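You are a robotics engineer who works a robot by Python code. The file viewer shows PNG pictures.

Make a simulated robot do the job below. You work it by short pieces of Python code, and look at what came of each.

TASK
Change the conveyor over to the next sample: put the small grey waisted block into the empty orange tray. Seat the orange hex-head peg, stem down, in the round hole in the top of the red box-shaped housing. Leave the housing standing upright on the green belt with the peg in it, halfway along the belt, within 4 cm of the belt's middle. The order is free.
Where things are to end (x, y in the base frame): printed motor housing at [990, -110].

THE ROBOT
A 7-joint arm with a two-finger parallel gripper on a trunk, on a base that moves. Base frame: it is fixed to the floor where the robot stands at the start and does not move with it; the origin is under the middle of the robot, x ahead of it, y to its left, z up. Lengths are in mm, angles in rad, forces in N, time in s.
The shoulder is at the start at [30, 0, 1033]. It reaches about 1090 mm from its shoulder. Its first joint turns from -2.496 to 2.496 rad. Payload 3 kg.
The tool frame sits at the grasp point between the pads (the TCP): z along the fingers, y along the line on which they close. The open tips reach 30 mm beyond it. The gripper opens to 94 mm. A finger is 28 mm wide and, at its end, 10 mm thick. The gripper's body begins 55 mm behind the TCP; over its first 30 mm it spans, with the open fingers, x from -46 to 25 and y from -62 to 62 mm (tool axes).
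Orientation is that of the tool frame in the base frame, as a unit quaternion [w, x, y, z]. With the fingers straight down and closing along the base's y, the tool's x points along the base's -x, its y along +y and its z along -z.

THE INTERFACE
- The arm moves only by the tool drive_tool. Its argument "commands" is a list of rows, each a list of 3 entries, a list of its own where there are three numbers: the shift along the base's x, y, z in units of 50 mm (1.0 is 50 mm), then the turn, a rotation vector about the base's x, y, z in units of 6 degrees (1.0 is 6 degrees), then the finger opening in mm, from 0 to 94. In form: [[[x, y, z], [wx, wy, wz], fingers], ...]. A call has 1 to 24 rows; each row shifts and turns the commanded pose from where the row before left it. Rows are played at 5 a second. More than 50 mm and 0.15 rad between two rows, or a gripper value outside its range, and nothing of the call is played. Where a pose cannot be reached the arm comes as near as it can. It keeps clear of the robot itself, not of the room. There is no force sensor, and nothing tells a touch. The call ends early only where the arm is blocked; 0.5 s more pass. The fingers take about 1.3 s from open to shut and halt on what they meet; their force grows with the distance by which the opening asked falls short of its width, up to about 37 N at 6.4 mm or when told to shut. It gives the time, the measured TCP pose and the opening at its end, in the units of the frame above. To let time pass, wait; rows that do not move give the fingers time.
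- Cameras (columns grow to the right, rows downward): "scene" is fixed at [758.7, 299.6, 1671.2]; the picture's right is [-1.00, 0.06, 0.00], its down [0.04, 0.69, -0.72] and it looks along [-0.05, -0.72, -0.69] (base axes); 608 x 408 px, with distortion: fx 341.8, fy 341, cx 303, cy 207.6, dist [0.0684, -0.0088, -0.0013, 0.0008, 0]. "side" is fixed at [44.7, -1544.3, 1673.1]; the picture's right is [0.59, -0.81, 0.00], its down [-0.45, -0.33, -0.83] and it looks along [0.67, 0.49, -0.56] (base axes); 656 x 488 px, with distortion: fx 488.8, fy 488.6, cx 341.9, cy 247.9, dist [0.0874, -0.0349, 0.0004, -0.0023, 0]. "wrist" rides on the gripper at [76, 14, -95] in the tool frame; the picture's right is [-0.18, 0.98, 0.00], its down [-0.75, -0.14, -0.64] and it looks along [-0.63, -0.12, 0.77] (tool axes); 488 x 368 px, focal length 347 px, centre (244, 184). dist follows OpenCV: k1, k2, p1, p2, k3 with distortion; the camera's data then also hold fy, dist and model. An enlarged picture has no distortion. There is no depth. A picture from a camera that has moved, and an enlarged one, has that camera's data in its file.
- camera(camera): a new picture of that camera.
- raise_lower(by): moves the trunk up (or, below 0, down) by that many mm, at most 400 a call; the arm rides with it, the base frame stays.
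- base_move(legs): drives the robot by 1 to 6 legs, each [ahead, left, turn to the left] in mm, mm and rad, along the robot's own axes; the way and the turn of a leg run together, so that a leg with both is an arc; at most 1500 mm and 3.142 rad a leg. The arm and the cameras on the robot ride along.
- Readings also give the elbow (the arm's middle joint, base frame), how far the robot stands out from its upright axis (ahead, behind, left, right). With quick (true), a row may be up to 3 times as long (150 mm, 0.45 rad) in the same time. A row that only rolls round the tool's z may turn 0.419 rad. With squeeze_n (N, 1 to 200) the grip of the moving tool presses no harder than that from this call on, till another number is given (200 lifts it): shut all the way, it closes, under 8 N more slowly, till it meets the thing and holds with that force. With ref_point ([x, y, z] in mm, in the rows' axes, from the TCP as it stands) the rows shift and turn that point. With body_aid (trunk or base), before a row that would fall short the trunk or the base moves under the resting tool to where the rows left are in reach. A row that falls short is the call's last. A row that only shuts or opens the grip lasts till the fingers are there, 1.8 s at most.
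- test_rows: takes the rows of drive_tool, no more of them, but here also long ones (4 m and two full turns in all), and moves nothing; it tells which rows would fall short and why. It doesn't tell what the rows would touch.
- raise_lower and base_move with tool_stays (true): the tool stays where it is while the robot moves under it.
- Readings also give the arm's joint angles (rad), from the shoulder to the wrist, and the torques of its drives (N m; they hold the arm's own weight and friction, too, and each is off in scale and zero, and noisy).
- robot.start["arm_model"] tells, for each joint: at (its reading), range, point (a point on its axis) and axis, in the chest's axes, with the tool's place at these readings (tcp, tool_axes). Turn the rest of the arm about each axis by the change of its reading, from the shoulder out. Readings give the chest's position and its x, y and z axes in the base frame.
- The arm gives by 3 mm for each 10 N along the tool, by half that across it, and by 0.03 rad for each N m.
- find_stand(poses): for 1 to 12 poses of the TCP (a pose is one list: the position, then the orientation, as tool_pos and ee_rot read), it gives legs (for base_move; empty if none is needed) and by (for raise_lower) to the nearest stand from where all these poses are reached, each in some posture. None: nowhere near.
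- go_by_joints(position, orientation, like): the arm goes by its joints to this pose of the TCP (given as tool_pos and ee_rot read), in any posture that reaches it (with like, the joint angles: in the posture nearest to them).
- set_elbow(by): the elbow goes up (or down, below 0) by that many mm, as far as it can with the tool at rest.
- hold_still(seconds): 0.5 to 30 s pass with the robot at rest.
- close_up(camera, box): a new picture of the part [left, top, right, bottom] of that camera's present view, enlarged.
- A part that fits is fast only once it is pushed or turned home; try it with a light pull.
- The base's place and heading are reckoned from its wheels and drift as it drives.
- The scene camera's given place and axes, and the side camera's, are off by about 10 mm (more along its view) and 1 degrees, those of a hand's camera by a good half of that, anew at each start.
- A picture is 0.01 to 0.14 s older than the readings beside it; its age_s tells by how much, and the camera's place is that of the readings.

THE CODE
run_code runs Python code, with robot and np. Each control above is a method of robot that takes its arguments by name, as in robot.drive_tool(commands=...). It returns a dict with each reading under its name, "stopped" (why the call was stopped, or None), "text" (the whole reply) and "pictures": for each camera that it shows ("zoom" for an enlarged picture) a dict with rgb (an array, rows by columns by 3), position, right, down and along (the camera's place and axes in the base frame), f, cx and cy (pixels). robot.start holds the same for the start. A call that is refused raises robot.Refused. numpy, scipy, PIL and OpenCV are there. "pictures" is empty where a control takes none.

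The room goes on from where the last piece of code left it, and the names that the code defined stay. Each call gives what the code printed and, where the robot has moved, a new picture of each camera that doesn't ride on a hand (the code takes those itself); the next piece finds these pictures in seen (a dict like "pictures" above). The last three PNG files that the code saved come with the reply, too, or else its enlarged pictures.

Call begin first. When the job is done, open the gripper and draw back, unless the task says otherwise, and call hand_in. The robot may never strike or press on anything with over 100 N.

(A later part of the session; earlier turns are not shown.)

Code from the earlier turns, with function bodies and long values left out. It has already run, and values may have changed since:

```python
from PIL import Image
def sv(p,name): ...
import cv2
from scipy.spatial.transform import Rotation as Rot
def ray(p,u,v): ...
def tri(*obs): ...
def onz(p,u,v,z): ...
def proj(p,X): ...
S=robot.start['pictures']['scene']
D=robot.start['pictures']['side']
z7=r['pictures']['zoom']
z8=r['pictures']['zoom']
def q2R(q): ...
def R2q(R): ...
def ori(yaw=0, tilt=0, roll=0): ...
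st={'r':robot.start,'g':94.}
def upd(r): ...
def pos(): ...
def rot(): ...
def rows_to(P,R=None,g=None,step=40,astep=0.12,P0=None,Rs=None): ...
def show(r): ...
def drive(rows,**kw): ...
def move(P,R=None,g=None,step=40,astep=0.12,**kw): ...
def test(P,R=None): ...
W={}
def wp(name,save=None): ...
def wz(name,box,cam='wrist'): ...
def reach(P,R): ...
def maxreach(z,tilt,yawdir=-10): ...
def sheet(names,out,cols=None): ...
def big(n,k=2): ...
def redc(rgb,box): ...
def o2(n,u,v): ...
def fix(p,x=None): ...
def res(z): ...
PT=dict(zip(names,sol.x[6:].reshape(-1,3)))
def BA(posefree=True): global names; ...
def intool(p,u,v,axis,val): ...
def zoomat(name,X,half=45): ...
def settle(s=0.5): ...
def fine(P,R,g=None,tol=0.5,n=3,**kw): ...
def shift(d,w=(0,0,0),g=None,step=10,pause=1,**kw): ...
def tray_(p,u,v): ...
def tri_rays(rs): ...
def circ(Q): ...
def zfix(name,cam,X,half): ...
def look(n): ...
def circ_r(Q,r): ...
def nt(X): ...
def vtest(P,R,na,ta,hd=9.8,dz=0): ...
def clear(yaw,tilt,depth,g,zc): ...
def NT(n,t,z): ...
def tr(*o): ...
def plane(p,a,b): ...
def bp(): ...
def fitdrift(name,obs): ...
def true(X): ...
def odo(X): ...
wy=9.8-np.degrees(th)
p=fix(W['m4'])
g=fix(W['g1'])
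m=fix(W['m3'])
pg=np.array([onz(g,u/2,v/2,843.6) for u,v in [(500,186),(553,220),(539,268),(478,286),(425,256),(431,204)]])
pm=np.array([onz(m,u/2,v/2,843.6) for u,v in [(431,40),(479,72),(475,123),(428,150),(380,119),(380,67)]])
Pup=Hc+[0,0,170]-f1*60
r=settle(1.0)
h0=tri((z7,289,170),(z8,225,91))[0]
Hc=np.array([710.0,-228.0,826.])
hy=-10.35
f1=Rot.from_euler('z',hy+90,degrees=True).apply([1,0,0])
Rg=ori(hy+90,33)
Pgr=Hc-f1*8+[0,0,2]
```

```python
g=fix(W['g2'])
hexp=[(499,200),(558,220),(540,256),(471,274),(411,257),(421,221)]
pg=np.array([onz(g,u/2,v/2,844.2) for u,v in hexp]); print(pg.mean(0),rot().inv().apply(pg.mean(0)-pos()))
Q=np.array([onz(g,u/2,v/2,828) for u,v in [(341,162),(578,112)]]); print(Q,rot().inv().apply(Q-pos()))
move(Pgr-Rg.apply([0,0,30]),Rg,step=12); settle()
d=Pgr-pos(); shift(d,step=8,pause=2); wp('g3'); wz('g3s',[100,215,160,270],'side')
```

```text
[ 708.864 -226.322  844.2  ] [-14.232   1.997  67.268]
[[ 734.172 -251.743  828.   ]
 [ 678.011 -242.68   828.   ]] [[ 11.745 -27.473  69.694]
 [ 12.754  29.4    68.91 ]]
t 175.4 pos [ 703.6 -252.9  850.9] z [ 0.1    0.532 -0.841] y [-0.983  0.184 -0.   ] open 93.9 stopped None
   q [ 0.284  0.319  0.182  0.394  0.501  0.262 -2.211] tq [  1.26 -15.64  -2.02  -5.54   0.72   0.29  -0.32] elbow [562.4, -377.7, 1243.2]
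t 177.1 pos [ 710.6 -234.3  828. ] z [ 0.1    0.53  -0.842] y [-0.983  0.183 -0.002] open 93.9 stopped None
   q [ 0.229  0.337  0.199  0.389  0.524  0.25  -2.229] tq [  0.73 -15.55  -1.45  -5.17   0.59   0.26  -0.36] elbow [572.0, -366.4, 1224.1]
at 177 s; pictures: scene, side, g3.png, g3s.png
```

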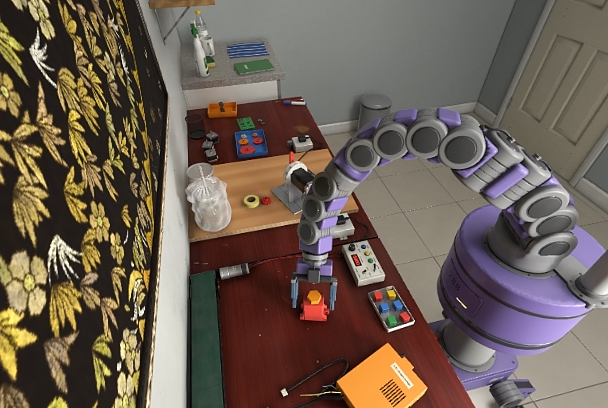

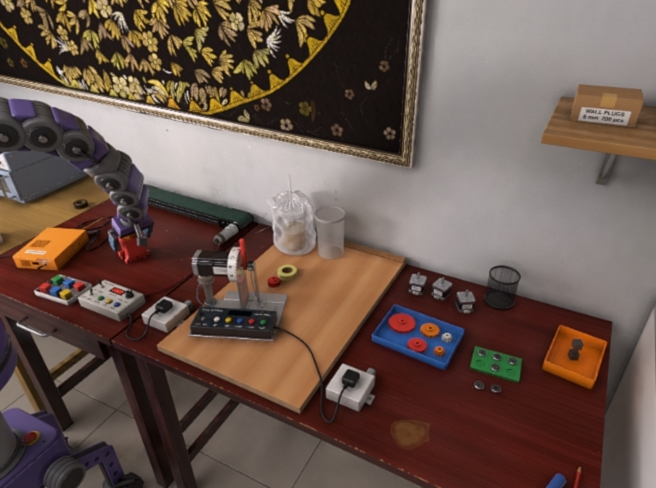

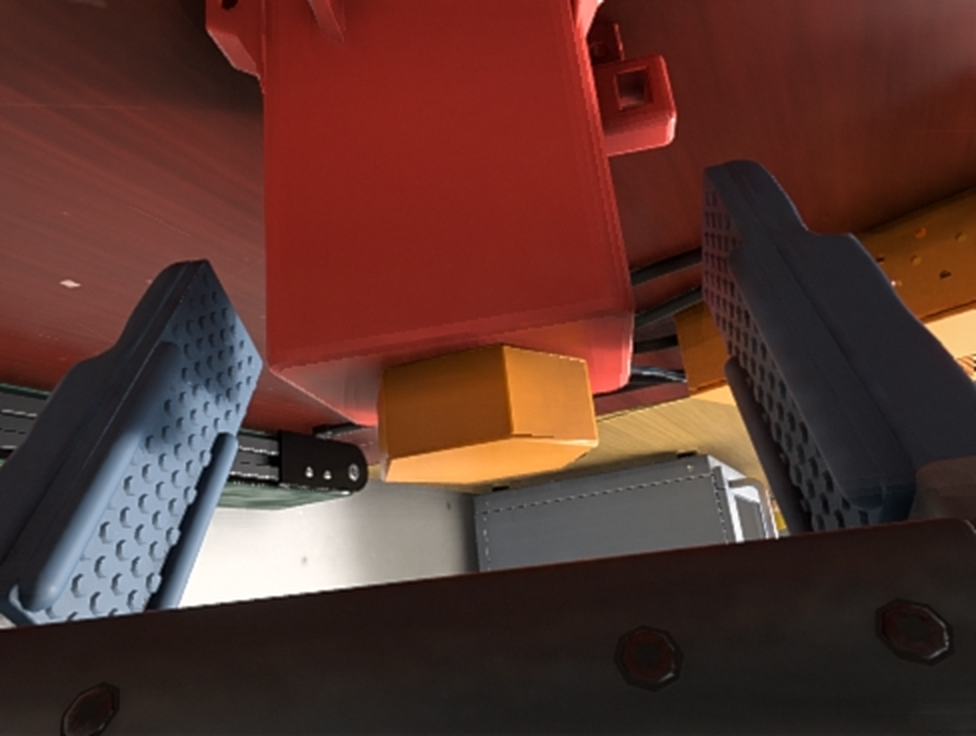

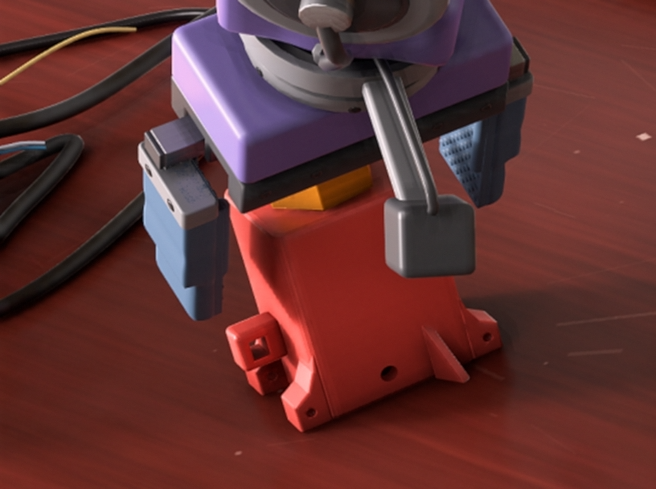

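```python
Q=np.array([intool(W['g3'],u/2,v/2,2,-7) for u,v in [(268,367),(632,306)]]); print(Q,Q.mean(0))
shift(rot().apply([0,float(np.clip(Q.mean(0)[1],-4,4)),0]),g=68,pause=3)
drive([[[0,0,0],[0,0,0],0.]]*3,squeeze_n=20)
P_pick=pos(); R_pick=rot(); wp('g4')
shift([0,0,12],step=4,pause=2); wp('g5'); wz('g5s',[100,215,160,270],'side')
```

```text
[[ 10.511 -26.693  -7.   ]
 [ 10.939  29.82   -7.   ]] [10.725  1.564 -7.   ]
t 178.4 pos [ 707.5 -235.   828.8] z [ 0.096  0.533 -0.84 ] y [-0.983  0.182  0.004] open 76.0 stopped None
   q [ 0.232  0.337  0.201  0.389  0.522  0.25  -2.227] tq [  0.56 -15.28  -1.78  -4.74   0.71   0.31  -0.27] elbow [570.0, -368.9, 1224.0]
t 180.0 pos [ 709.2 -234.1  828.5] z [ 0.101  0.53  -0.842] y [-0.983  0.184 -0.002] open 60.8 stopped None
   q [ 0.229  0.335  0.202  0.391  0.52   0.246 -2.227] tq [  0.76 -15.25  -2.97  -4.36   0.52   0.31  -0.26] elbow [572.4, -365.6, 1227.1]
t 181.2 pos [ 708.8 -234.   839.5] z [ 0.1    0.528 -0.843] y [-0.983  0.183 -0.003] open 60.8 stopped None
   q [ 0.237  0.326  0.194  0.394  0.513  0.25  -2.206] tq [  1.65 -16.4   -1.83  -5.35   0.64   0.37  -0.22] elbow [566.2, -361.8, 1236.6]
at 181 s; pictures: scene, side, g4.png, g5.png, g5s.png
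```

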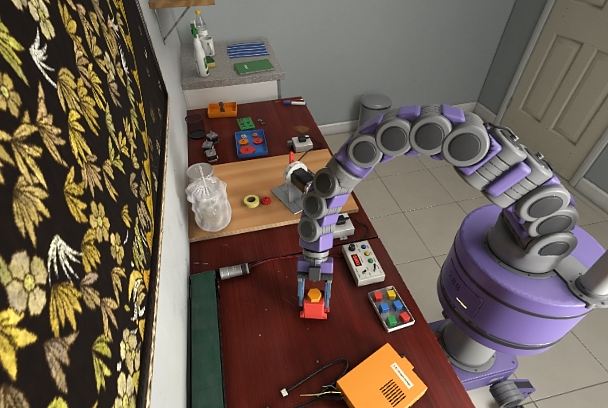

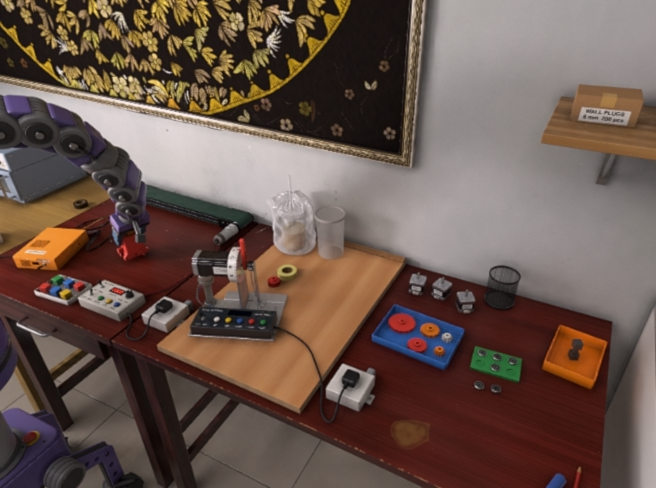

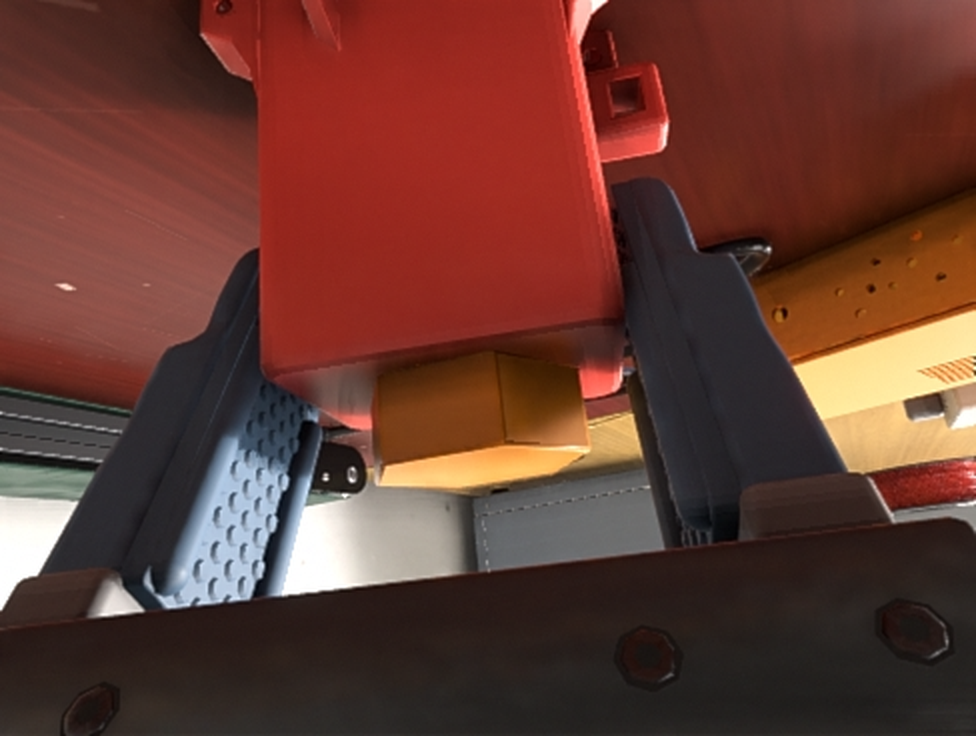

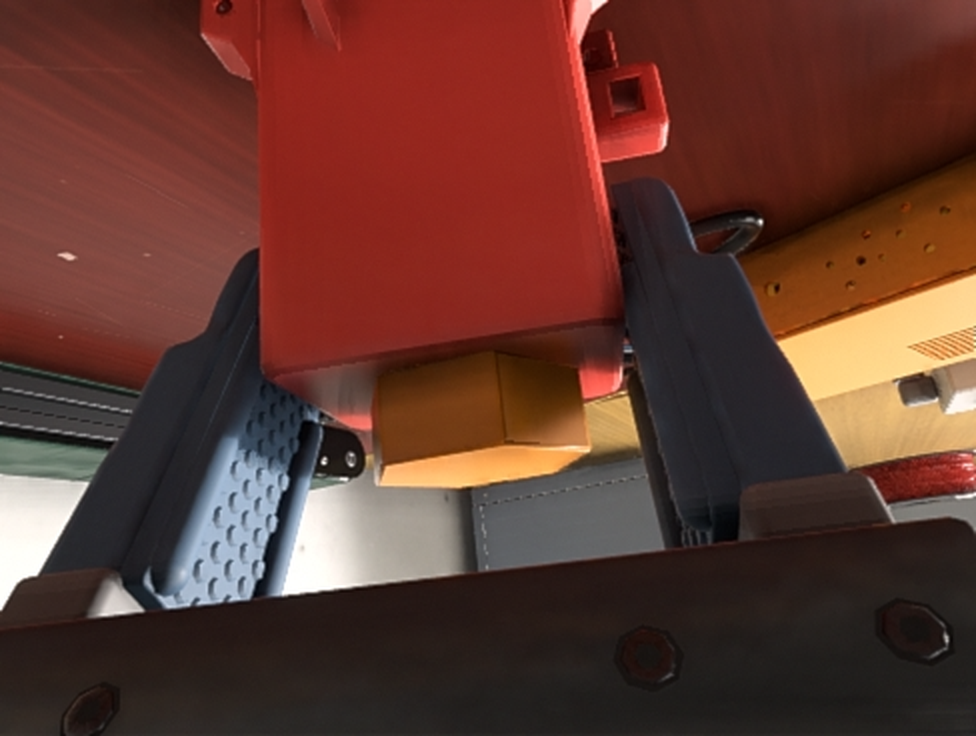

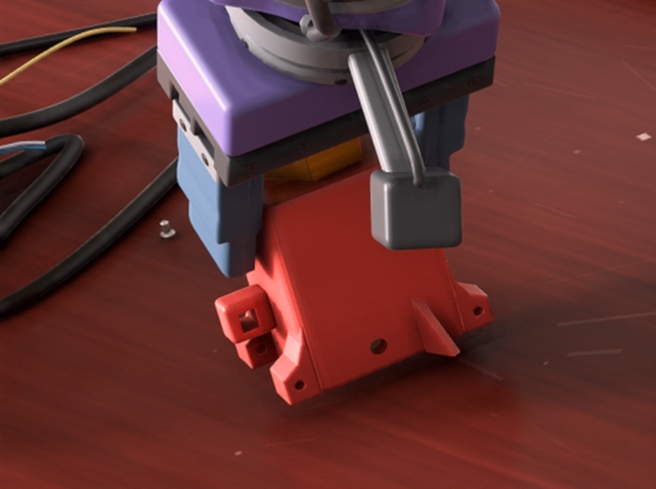

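```python
yaw_pick=np.degrees(np.arctan2(R_pick.as_matrix()[1,1],R_pick.as_matrix()[0,1]))-90; print(yaw_pick)
Rpl=Rot.from_euler('z',wy-yaw_pick,degrees=True)*R_pick
f2=Rot.from_euler('z',wy,degrees=True).apply([1,0,0])
Ppl=odo(NT(959.5,-276,866.5))-7*f2; print(Ppl)
shift([0,0,75],step=15,pause=0)
Pm=Ppl-f2*110+[0,0,50]
test(Pm,Rpl); move(Pm,Rpl,step=20,astep=0.07); settle()
test(Ppl,Rpl)
move(Ppl-f2*25+[0,0,25],Rpl,step=15); settle()
wp('g6'); wz('g6s',[150,160,240,230],'side'); wz('g6c',[160,300,280,390],'scene')
```

```text
79.39673270034456
[ 995.897 -135.233  866.5  ]
t 182.7 pos [ 708.2 -234.4  915.3] z [ 0.1    0.529 -0.843] y [-0.982  0.186  0.   ] open 60.8 stopped None
   q [ 0.283  0.274  0.148  0.4    0.485  0.286 -2.086] tq [  0.68 -16.34  -0.97  -6.01   0.91   0.26  -0.39] elbow [544.4, -361.3, 1296.5]
every row is in reach
t 186.9 pos [ 886.2 -149.9  916.4] z [ 0.535  0.079 -0.841] y [-0.156  0.988 -0.006] open 60.8 stopped None
   q [ 0.41   0.318 -0.335  0.295  0.627  0.129 -0.265] tq [  0.85 -17.37   4.06  -8.56   0.24  -1.03  -0.3 ] elbow [582.2, -174.2, 1256.5]
every row is in reach
t 189.1 pos [ 972.8 -138.8  892.2] z [ 0.535  0.076 -0.841] y [-0.14   0.99   0.001] open 60.8 stopped None
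   q [ 0.41   0.449 -0.271  0.122  0.047  0.236  0.131] tq [  1.71 -17.87   1.23  -9.29   0.03  -0.72  -0.27] elbow [638.8, -203.6, 1178.6]
at 190 s; pictures: scene, side, g6.png, g6s.png, g6c.png
```

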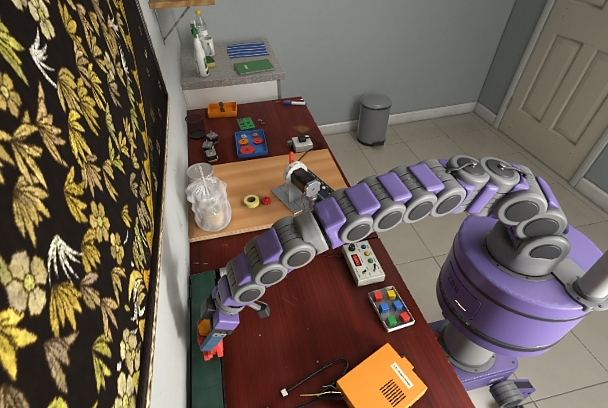

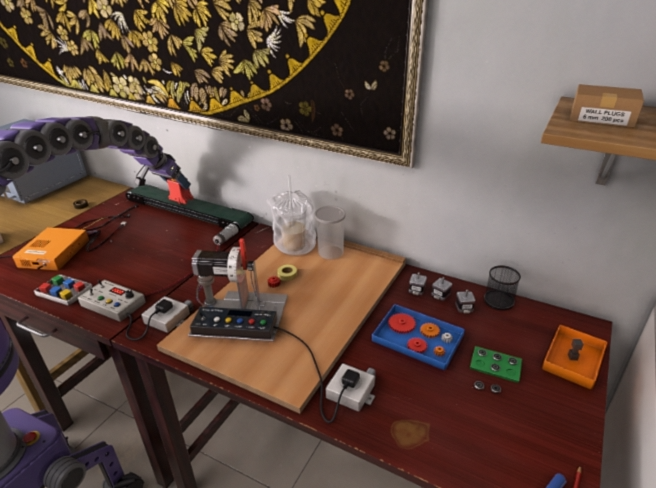

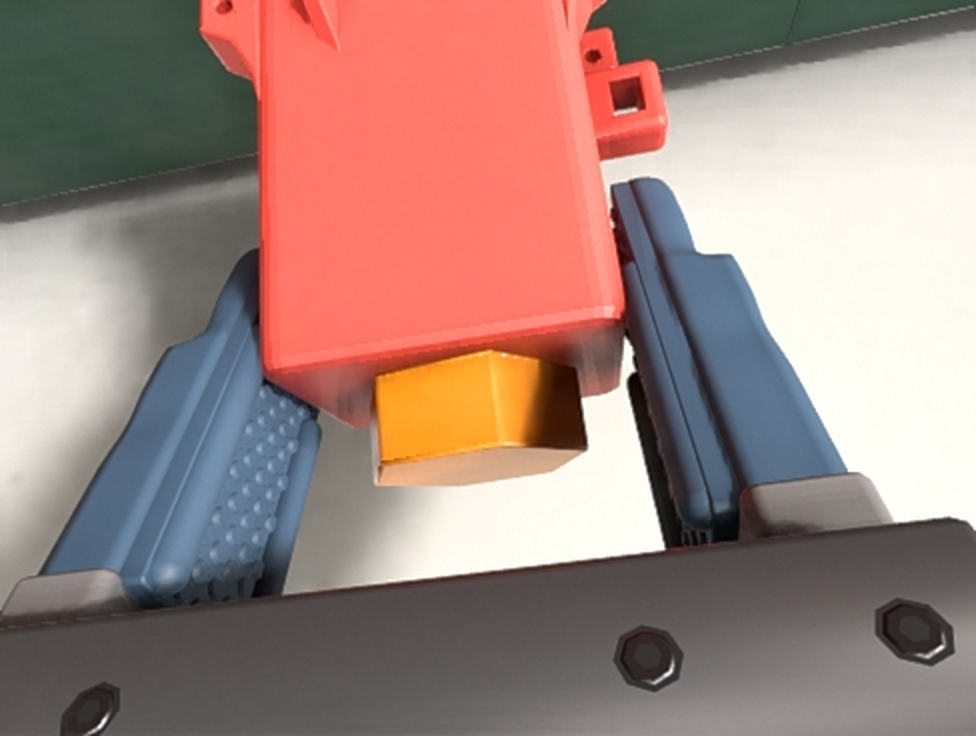

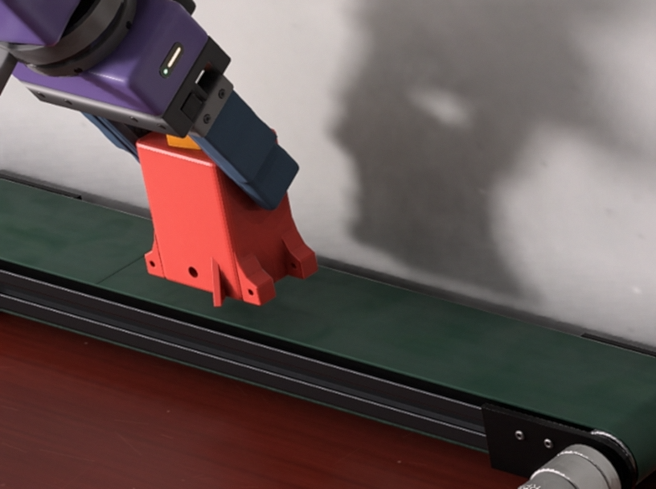

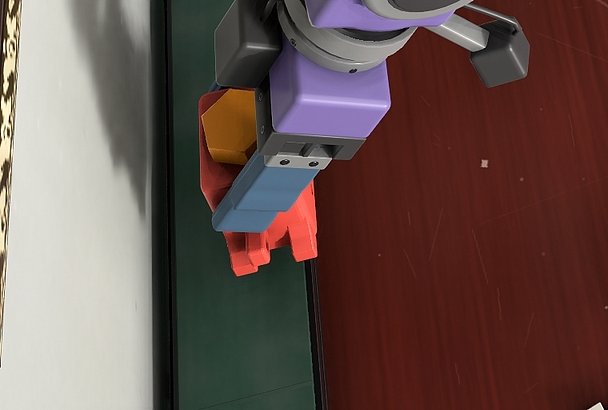

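```python
p=fix(W['g6'])
for u,v in [(0,207),(250,155),(670,68),(970,7)]: print('belt back',nt(true(onz(p,u/2,v/2,790))))
print('seam',nt(true(onz(p,787/2,45/2,790))),nt(PT['seam']))
d=Ppl+[0,0,7]-pos(); shift([d[0],d[1],-8],step=6,pause=0); shift([0,0,d[2]+8],step=4,pause=2)
wp('g7'); wz('g7s',[155,170,225,222],'side'); wz('g7c',[170,310,260,378],'scene')
```

```text
belt back [ 994.502 -436.169  790.   ]
belt back [ 993.914 -347.871  790.   ]
belt back [ 993.204 -218.292  790.   ]
belt back [ 993.221 -137.343  790.   ]
seam [ 993.54  -185.628  790.   ] [ 996.416 -185.133  789.284]
t 191.5 pos [ 995.4 -135.   883.4] z [ 0.539  0.074 -0.839] y [-0.139  0.99  -0.002] open 60.8 stopped None
   q [ 0.368  0.494 -0.236  0.063 -0.033  0.276  0.134] tq [  1.07 -20.76   0.45  -8.98  -0.08  -1.24  -0.33] elbow [652.5, -205.1, 1145.2]
t 192.5 pos [ 995.2 -136.   872.6] z [ 0.538  0.077 -0.839] y [-0.141  0.99  -0.   ] open 60.8 stopped None
   q [ 0.365  0.497 -0.234  0.066 -0.038  0.269  0.136] tq [  0.68 -20.96  -0.18  -9.23  -0.03  -1.45  -0.32] elbow [654.1, -201.7, 1139.0]
at 193 s; pictures: scene, side, g7.png, g7s.png, g7c.png
```

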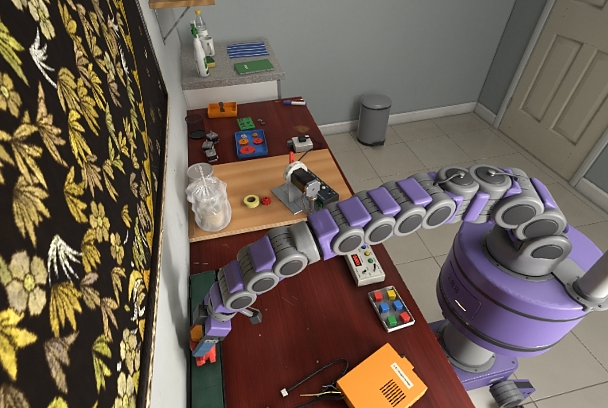

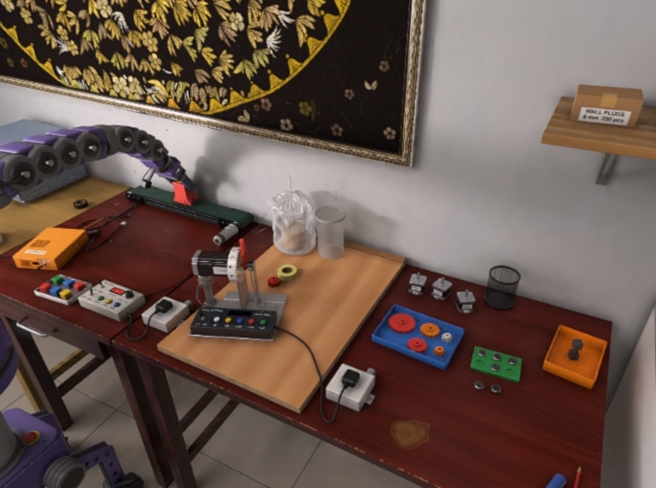

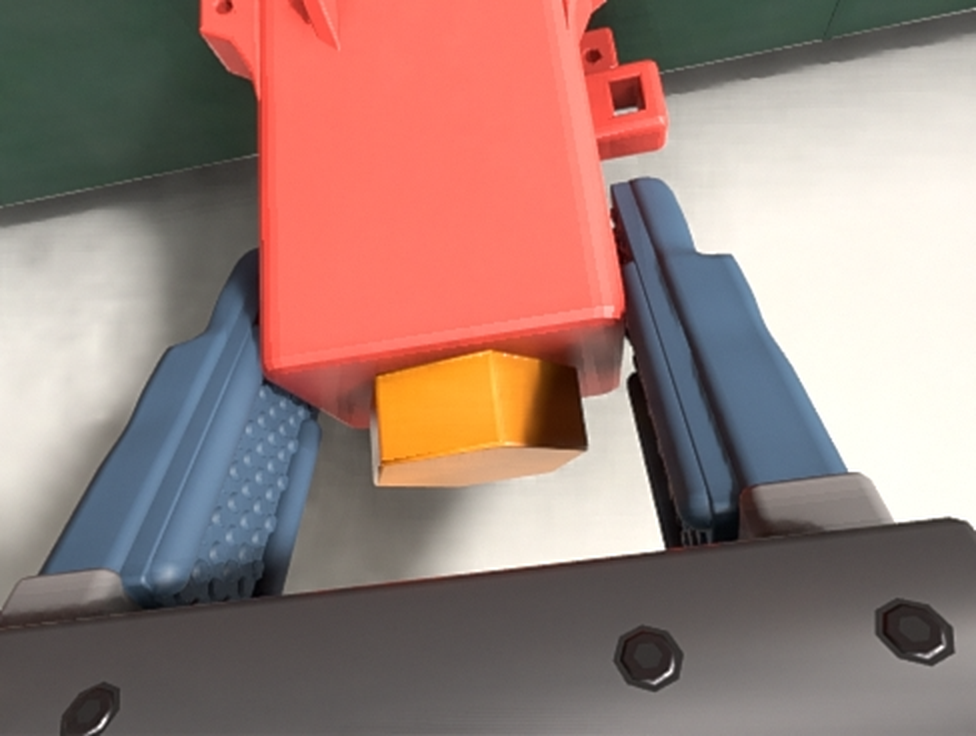

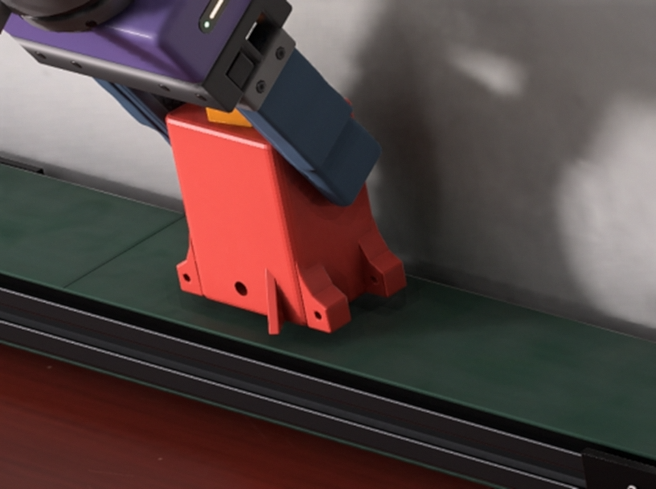

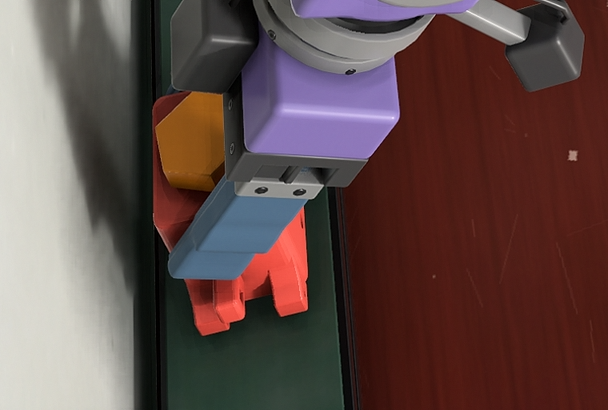

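```python
t0=np.array(st['r']['joint torques'])
for i,dz in enumerate([2,1.2,1,1,1,1,1,1,1,1]):
    r=shift([0,0,-dz],step=3,pause=2); t=np.array(r['joint torques']); print(i,t-t0)
    if (t[1]-t0[1])+(t[3]-t0[3])>5.0: print('touch'); break
wp('g8'); wz('g8s',[155,170,225,222],'side')
```

```text
t 193.2 pos [ 993.8 -136.1  872.5] z [ 0.538  0.077 -0.839] y [-0.141  0.99  -0.   ] open 60.8 stopped None
   q [ 0.365  0.497 -0.234  0.066 -0.04   0.267  0.136] tq [  0.99 -20.4   -0.09  -9.4   -0.07  -1.14  -0.3 ] elbow [653.0, -204.6, 1138.3]
0 [ 0.31  0.56  0.09 -0.17 -0.04  0.31  0.02]
t 193.9 pos [ 994.1 -136.5  869.9] z [ 0.538  0.077 -0.839] y [-0.141  0.99  -0.   ] open 60.8 stopped None
   q [ 0.365  0.499 -0.234  0.066 -0.042  0.267  0.134] tq [  1.4  -20.89  -0.39  -9.44  -0.01  -1.14  -0.32] elbow [651.1, -206.3, 1137.5]
1 [ 0.72  0.07 -0.21 -0.21  0.02  0.31  0.  ]
t 194.6 pos [ 994.5 -136.4  868.5] z [ 0.538  0.077 -0.839] y [-0.141  0.99  -0.   ] open 60.8 stopped None
   q [ 0.363  0.499 -0.234  0.066 -0.042  0.267  0.136] tq [  0.94 -20.38   0.17  -9.61  -0.12  -1.14  -0.34] elbow [653.6, -203.6, 1134.4]
2 [ 0.26  0.58  0.35 -0.38 -0.09  0.31 -0.02]
t 195.3 pos [ 994.1 -136.8  867.4] z [ 0.538  0.077 -0.839] y [-0.141  0.99  -0.   ] open 60.8 stopped None
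   q [ 0.363  0.499 -0.232  0.066 -0.044  0.265  0.136] tq [  0.98 -20.26  -0.26 -10.33  -0.01  -1.11  -0.33] elbow [653.3, -203.0, 1133.8]
3 [ 0.3   0.7  -0.08 -1.1   0.02  0.34 -0.01]
t 196.0 pos [ 995.6 -135.7  866.6] z [ 0.539  0.074 -0.839] y [-0.139  0.99  -0.002] open 60.8 stopped None
   q [ 0.361  0.501 -0.232  0.065 -0.045  0.265  0.138] tq [  0.38 -19.78  -0.04  -8.76  -0.18  -0.8   -0.23] elbow [652.9, -205.8, 1137.2]
4 [-0.3   1.18  0.14  0.47 -0.15  0.65  0.09]
t 196.7 pos [ 995.5 -135.8  866.5] z [ 0.539  0.077 -0.839] y [-0.143  0.99  -0.001] open 60.8 stopped None
   q [ 0.363  0.501 -0.234  0.066 -0.044  0.264  0.134] tq [  1.71 -16.17   1.1   -4.37  -0.23   0.62  -0.23] elbow [654.5, -203.7, 1134.7]
5 [ 1.03  4.79  1.28  4.86 -0.2   2.07  0.09]
touch
at 197 s; pictures: scene, side, g8.png, g8s.png
```

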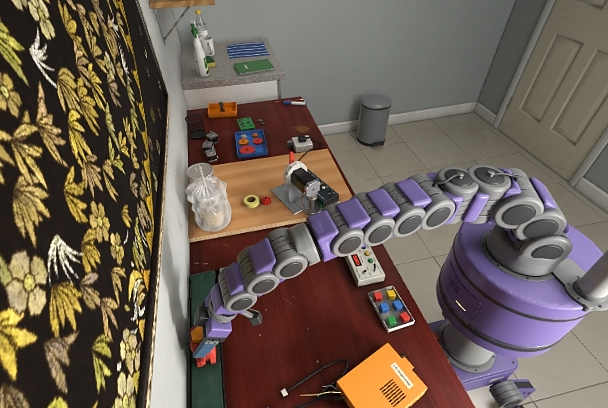

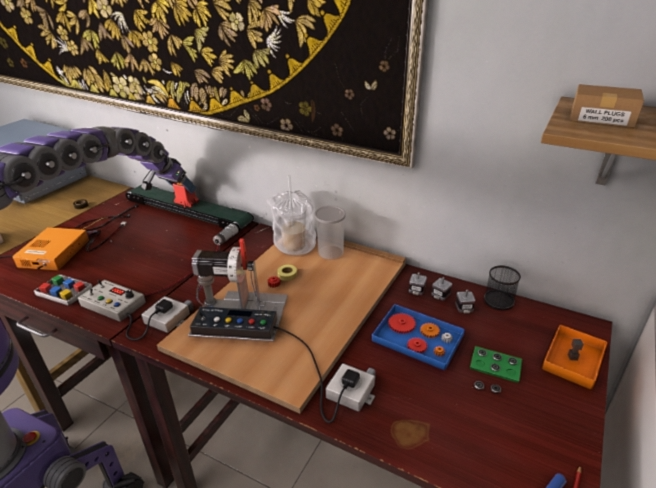

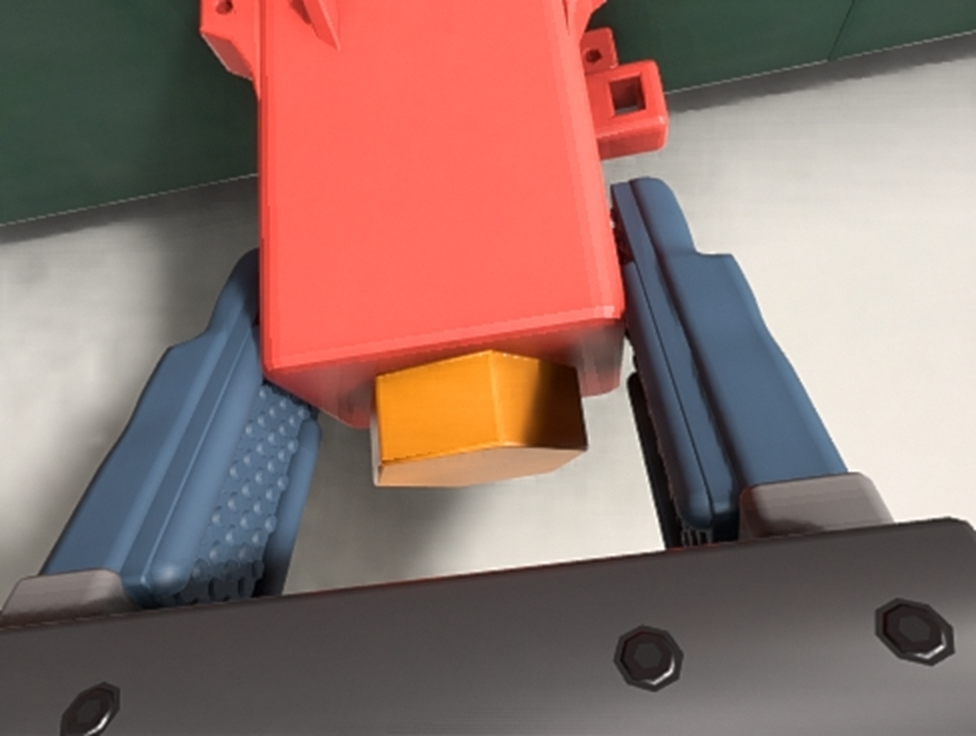

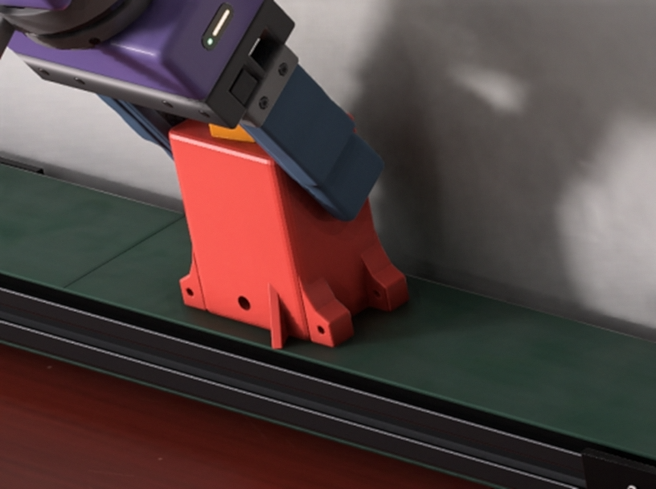

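```python
shift([0,0,0.5],pause=1)
drive([[[0,0,0],[0,0,0],68.],[[0,0,0],[0,0,0],94.],[[0,0,0],[0,0,0],94.]])
shift(rot().apply([0,0,-70]),step=10,pause=0)
move(odo(NT(790,-290,1010)),ori(wy+6,15),step=25); settle(2)
wp('f1'); wz('f1s',[115,165,265,255],'side'); wz('f1c',[150,255,290,408],'scene')
```

```text
t 197.2 pos [ 995.5 -135.8  866.5] z [ 0.539  0.075 -0.839] y [-0.143  0.99  -0.003] open 60.8 stopped None
   q [ 0.363  0.501 -0.232  0.066 -0.045  0.265  0.136] tq [  0.85 -18.6    0.63  -6.86  -0.12  -0.17  -0.18] elbow [654.5, -203.7, 1134.7]
t 198.6 pos [ 994.1 -134.8  865.2] z [ 0.539  0.075 -0.839] y [-0.141  0.99  -0.002] open 93.6 stopped None
   q [ 0.36   0.501 -0.23   0.065 -0.049  0.265  0.138] tq [  0.9  -19.28  -0.83  -8.23  -0.02  -0.75  -0.22] elbow [654.8, -203.4, 1136.6]
t 200.6 pos [ 955.4 -140.8  924.4] z [ 0.539  0.075 -0.839] y [-0.141  0.99  -0.002] open 93.6 stopped None
   q [ 0.44   0.401 -0.298  0.155  0.155  0.23   0.099] tq [  1.24 -17.27   1.54  -7.74   0.    -0.68  -0.38] elbow [622.8, -200.0, 1209.7]
t 202.4 pos [ 838.2 -170.2 1010.9] z [ 0.248  0.063 -0.967] y [-0.246  0.969  0.   ] open 93.6 stopped None
   q [ 0.452  0.276 -0.286  0.216  0.436  0.374 -0.208] tq [  1.44 -17.55   4.38  -5.56   0.21  -1.08  -0.41] elbow [562.9, -199.3, 1319.1]
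at 204 s; pictures: scene, side, f1.png, f1s.png, f1c.png
```

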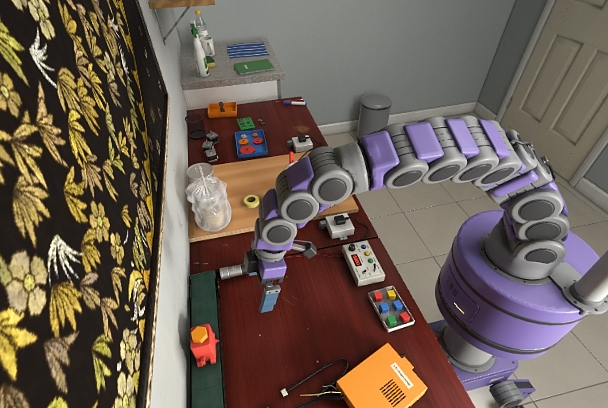

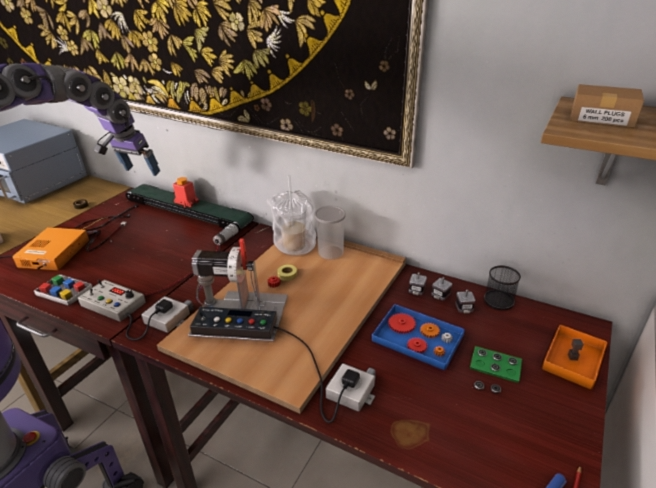

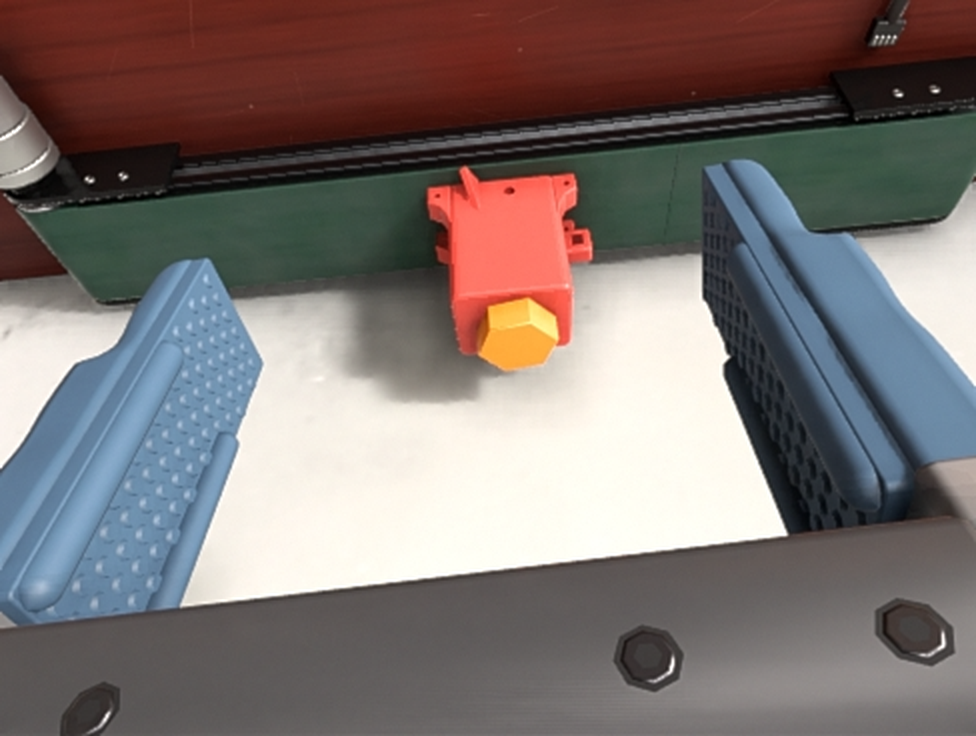

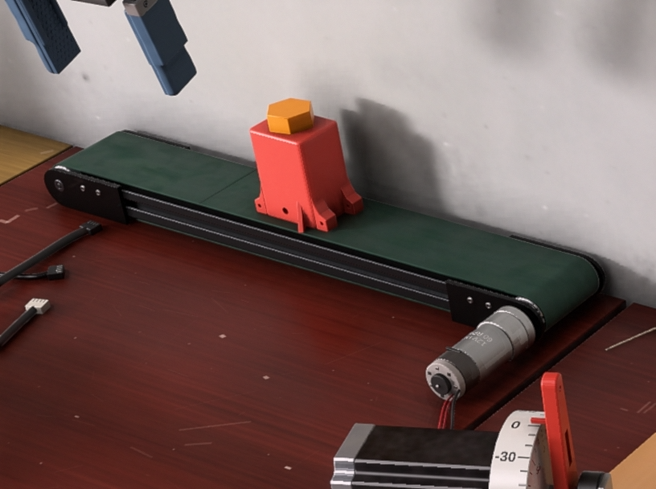

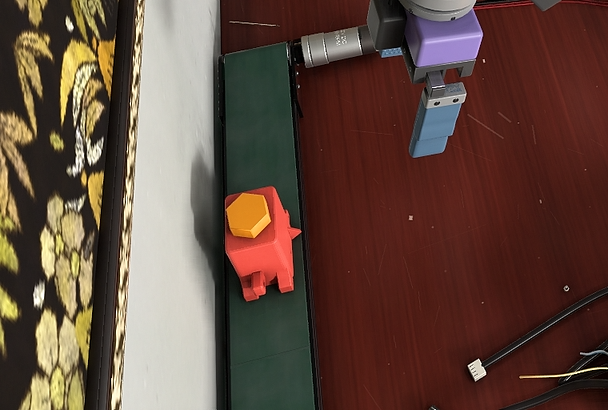

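```python
p=fix(W['f1'])
pc=true(onz(p,517/2,346/2,882)); print('peg top',pc,nt(pc))
sc=[true(onz(p,u/2,v/2,777.7)) for u,v in [(90,180),(123,176),(898,93),(934,89)]]; print('belt middle t',np.mean([nt(s)[1] for s in sc]))
move(odo(NT(600,-300,1080)),ori(wy,10),step=30); settle(3)
s2=robot.camera(camera='scene')['pictures']['scene']; d2=robot.camera(camera='side')['pictures']['side']
def df(a,b):
    a=cv2.GaussianBlur(np.asarray(a).astype(np.float32),(3,3),0);b=cv2.GaussianBlur(np.asarray(b).astype(np.float32),(3,3),0)
    return np.clip(np.abs(a-b).max(2)*3,0,255).astype(np.uint8)
im=Image.new('L',(608+656,488)); im.paste(Image.fromarray(df(S['rgb'],s2['rgb'])),(0,0)); im.paste(Image.fromarray(df(D['rgb'],d2['rgb'])),(608,0)); im.save('d.png')
wz('e1',[480,280,656,410],'side'); wz('e2',[20,160,280,335],'side')
```

```text
peg top [ 991.379 -109.551  882.   ] [ 958.266 -276.694  882.   ]
belt middle t -274.65128052637726
t 206.2 pos [ 650.6 -211.1 1080.1] z [ 0.178  0.021 -0.984] y [-0.148  0.989 -0.005] open 93.6 stopped None
   q [ 0.323  0.08  -0.243  0.428  0.586  0.346 -0.435] tq [  1.97 -12.42   2.69  -6.16   0.11  -0.62  -0.28] elbow [413.2, -171.2, 1423.6]
at 209 s; pictures: scene, side, d.png, e1.png, e2.png
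```

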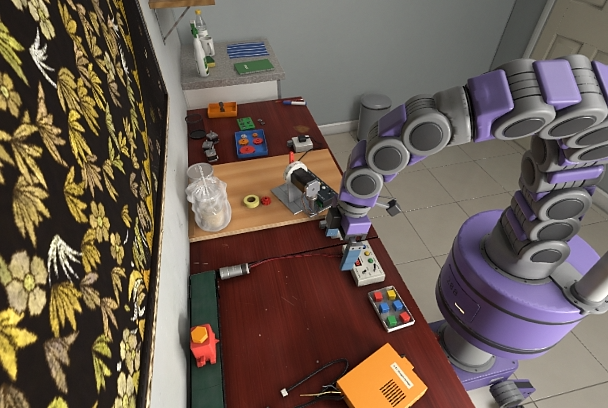

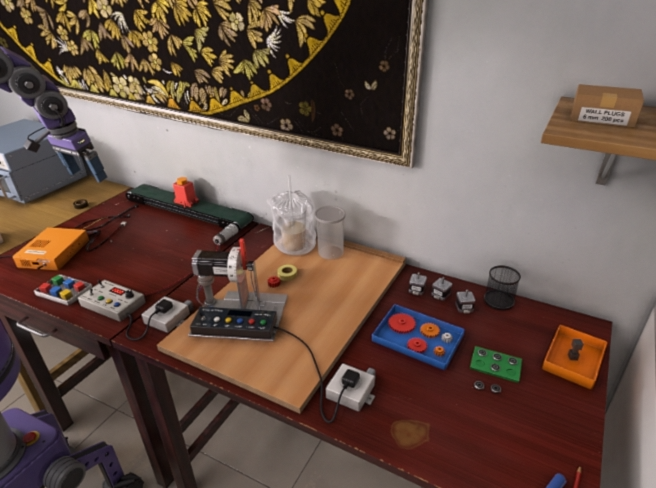

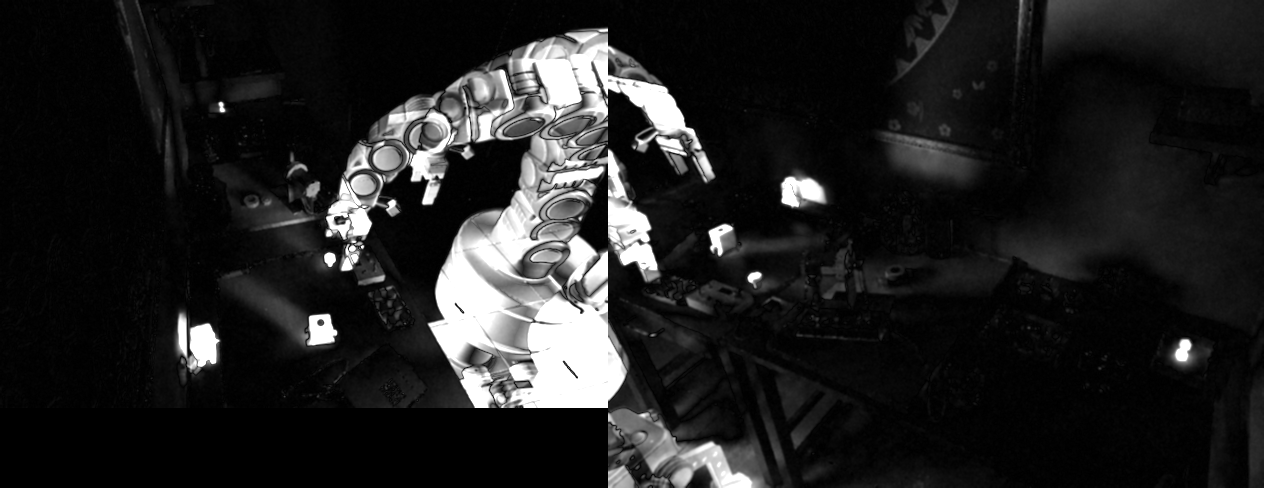

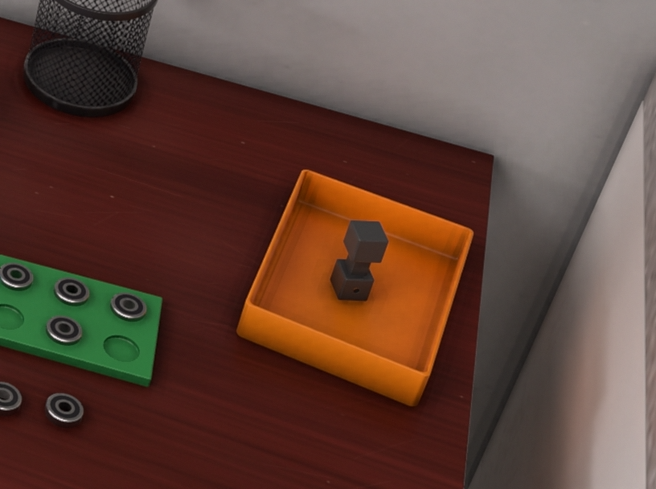

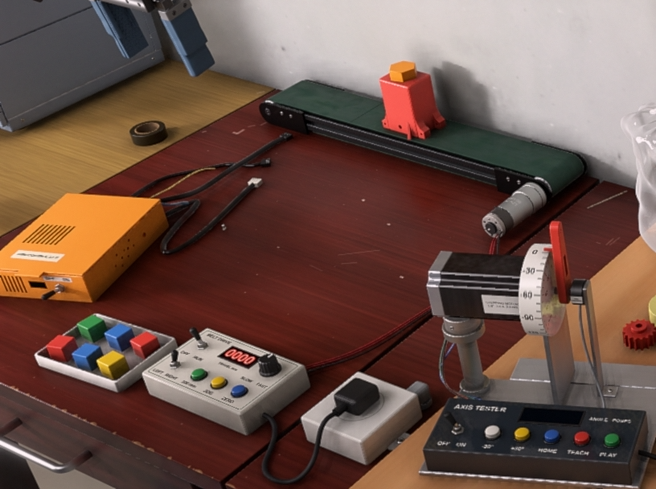

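Request:
hand_in()

```text
Handed in.
```

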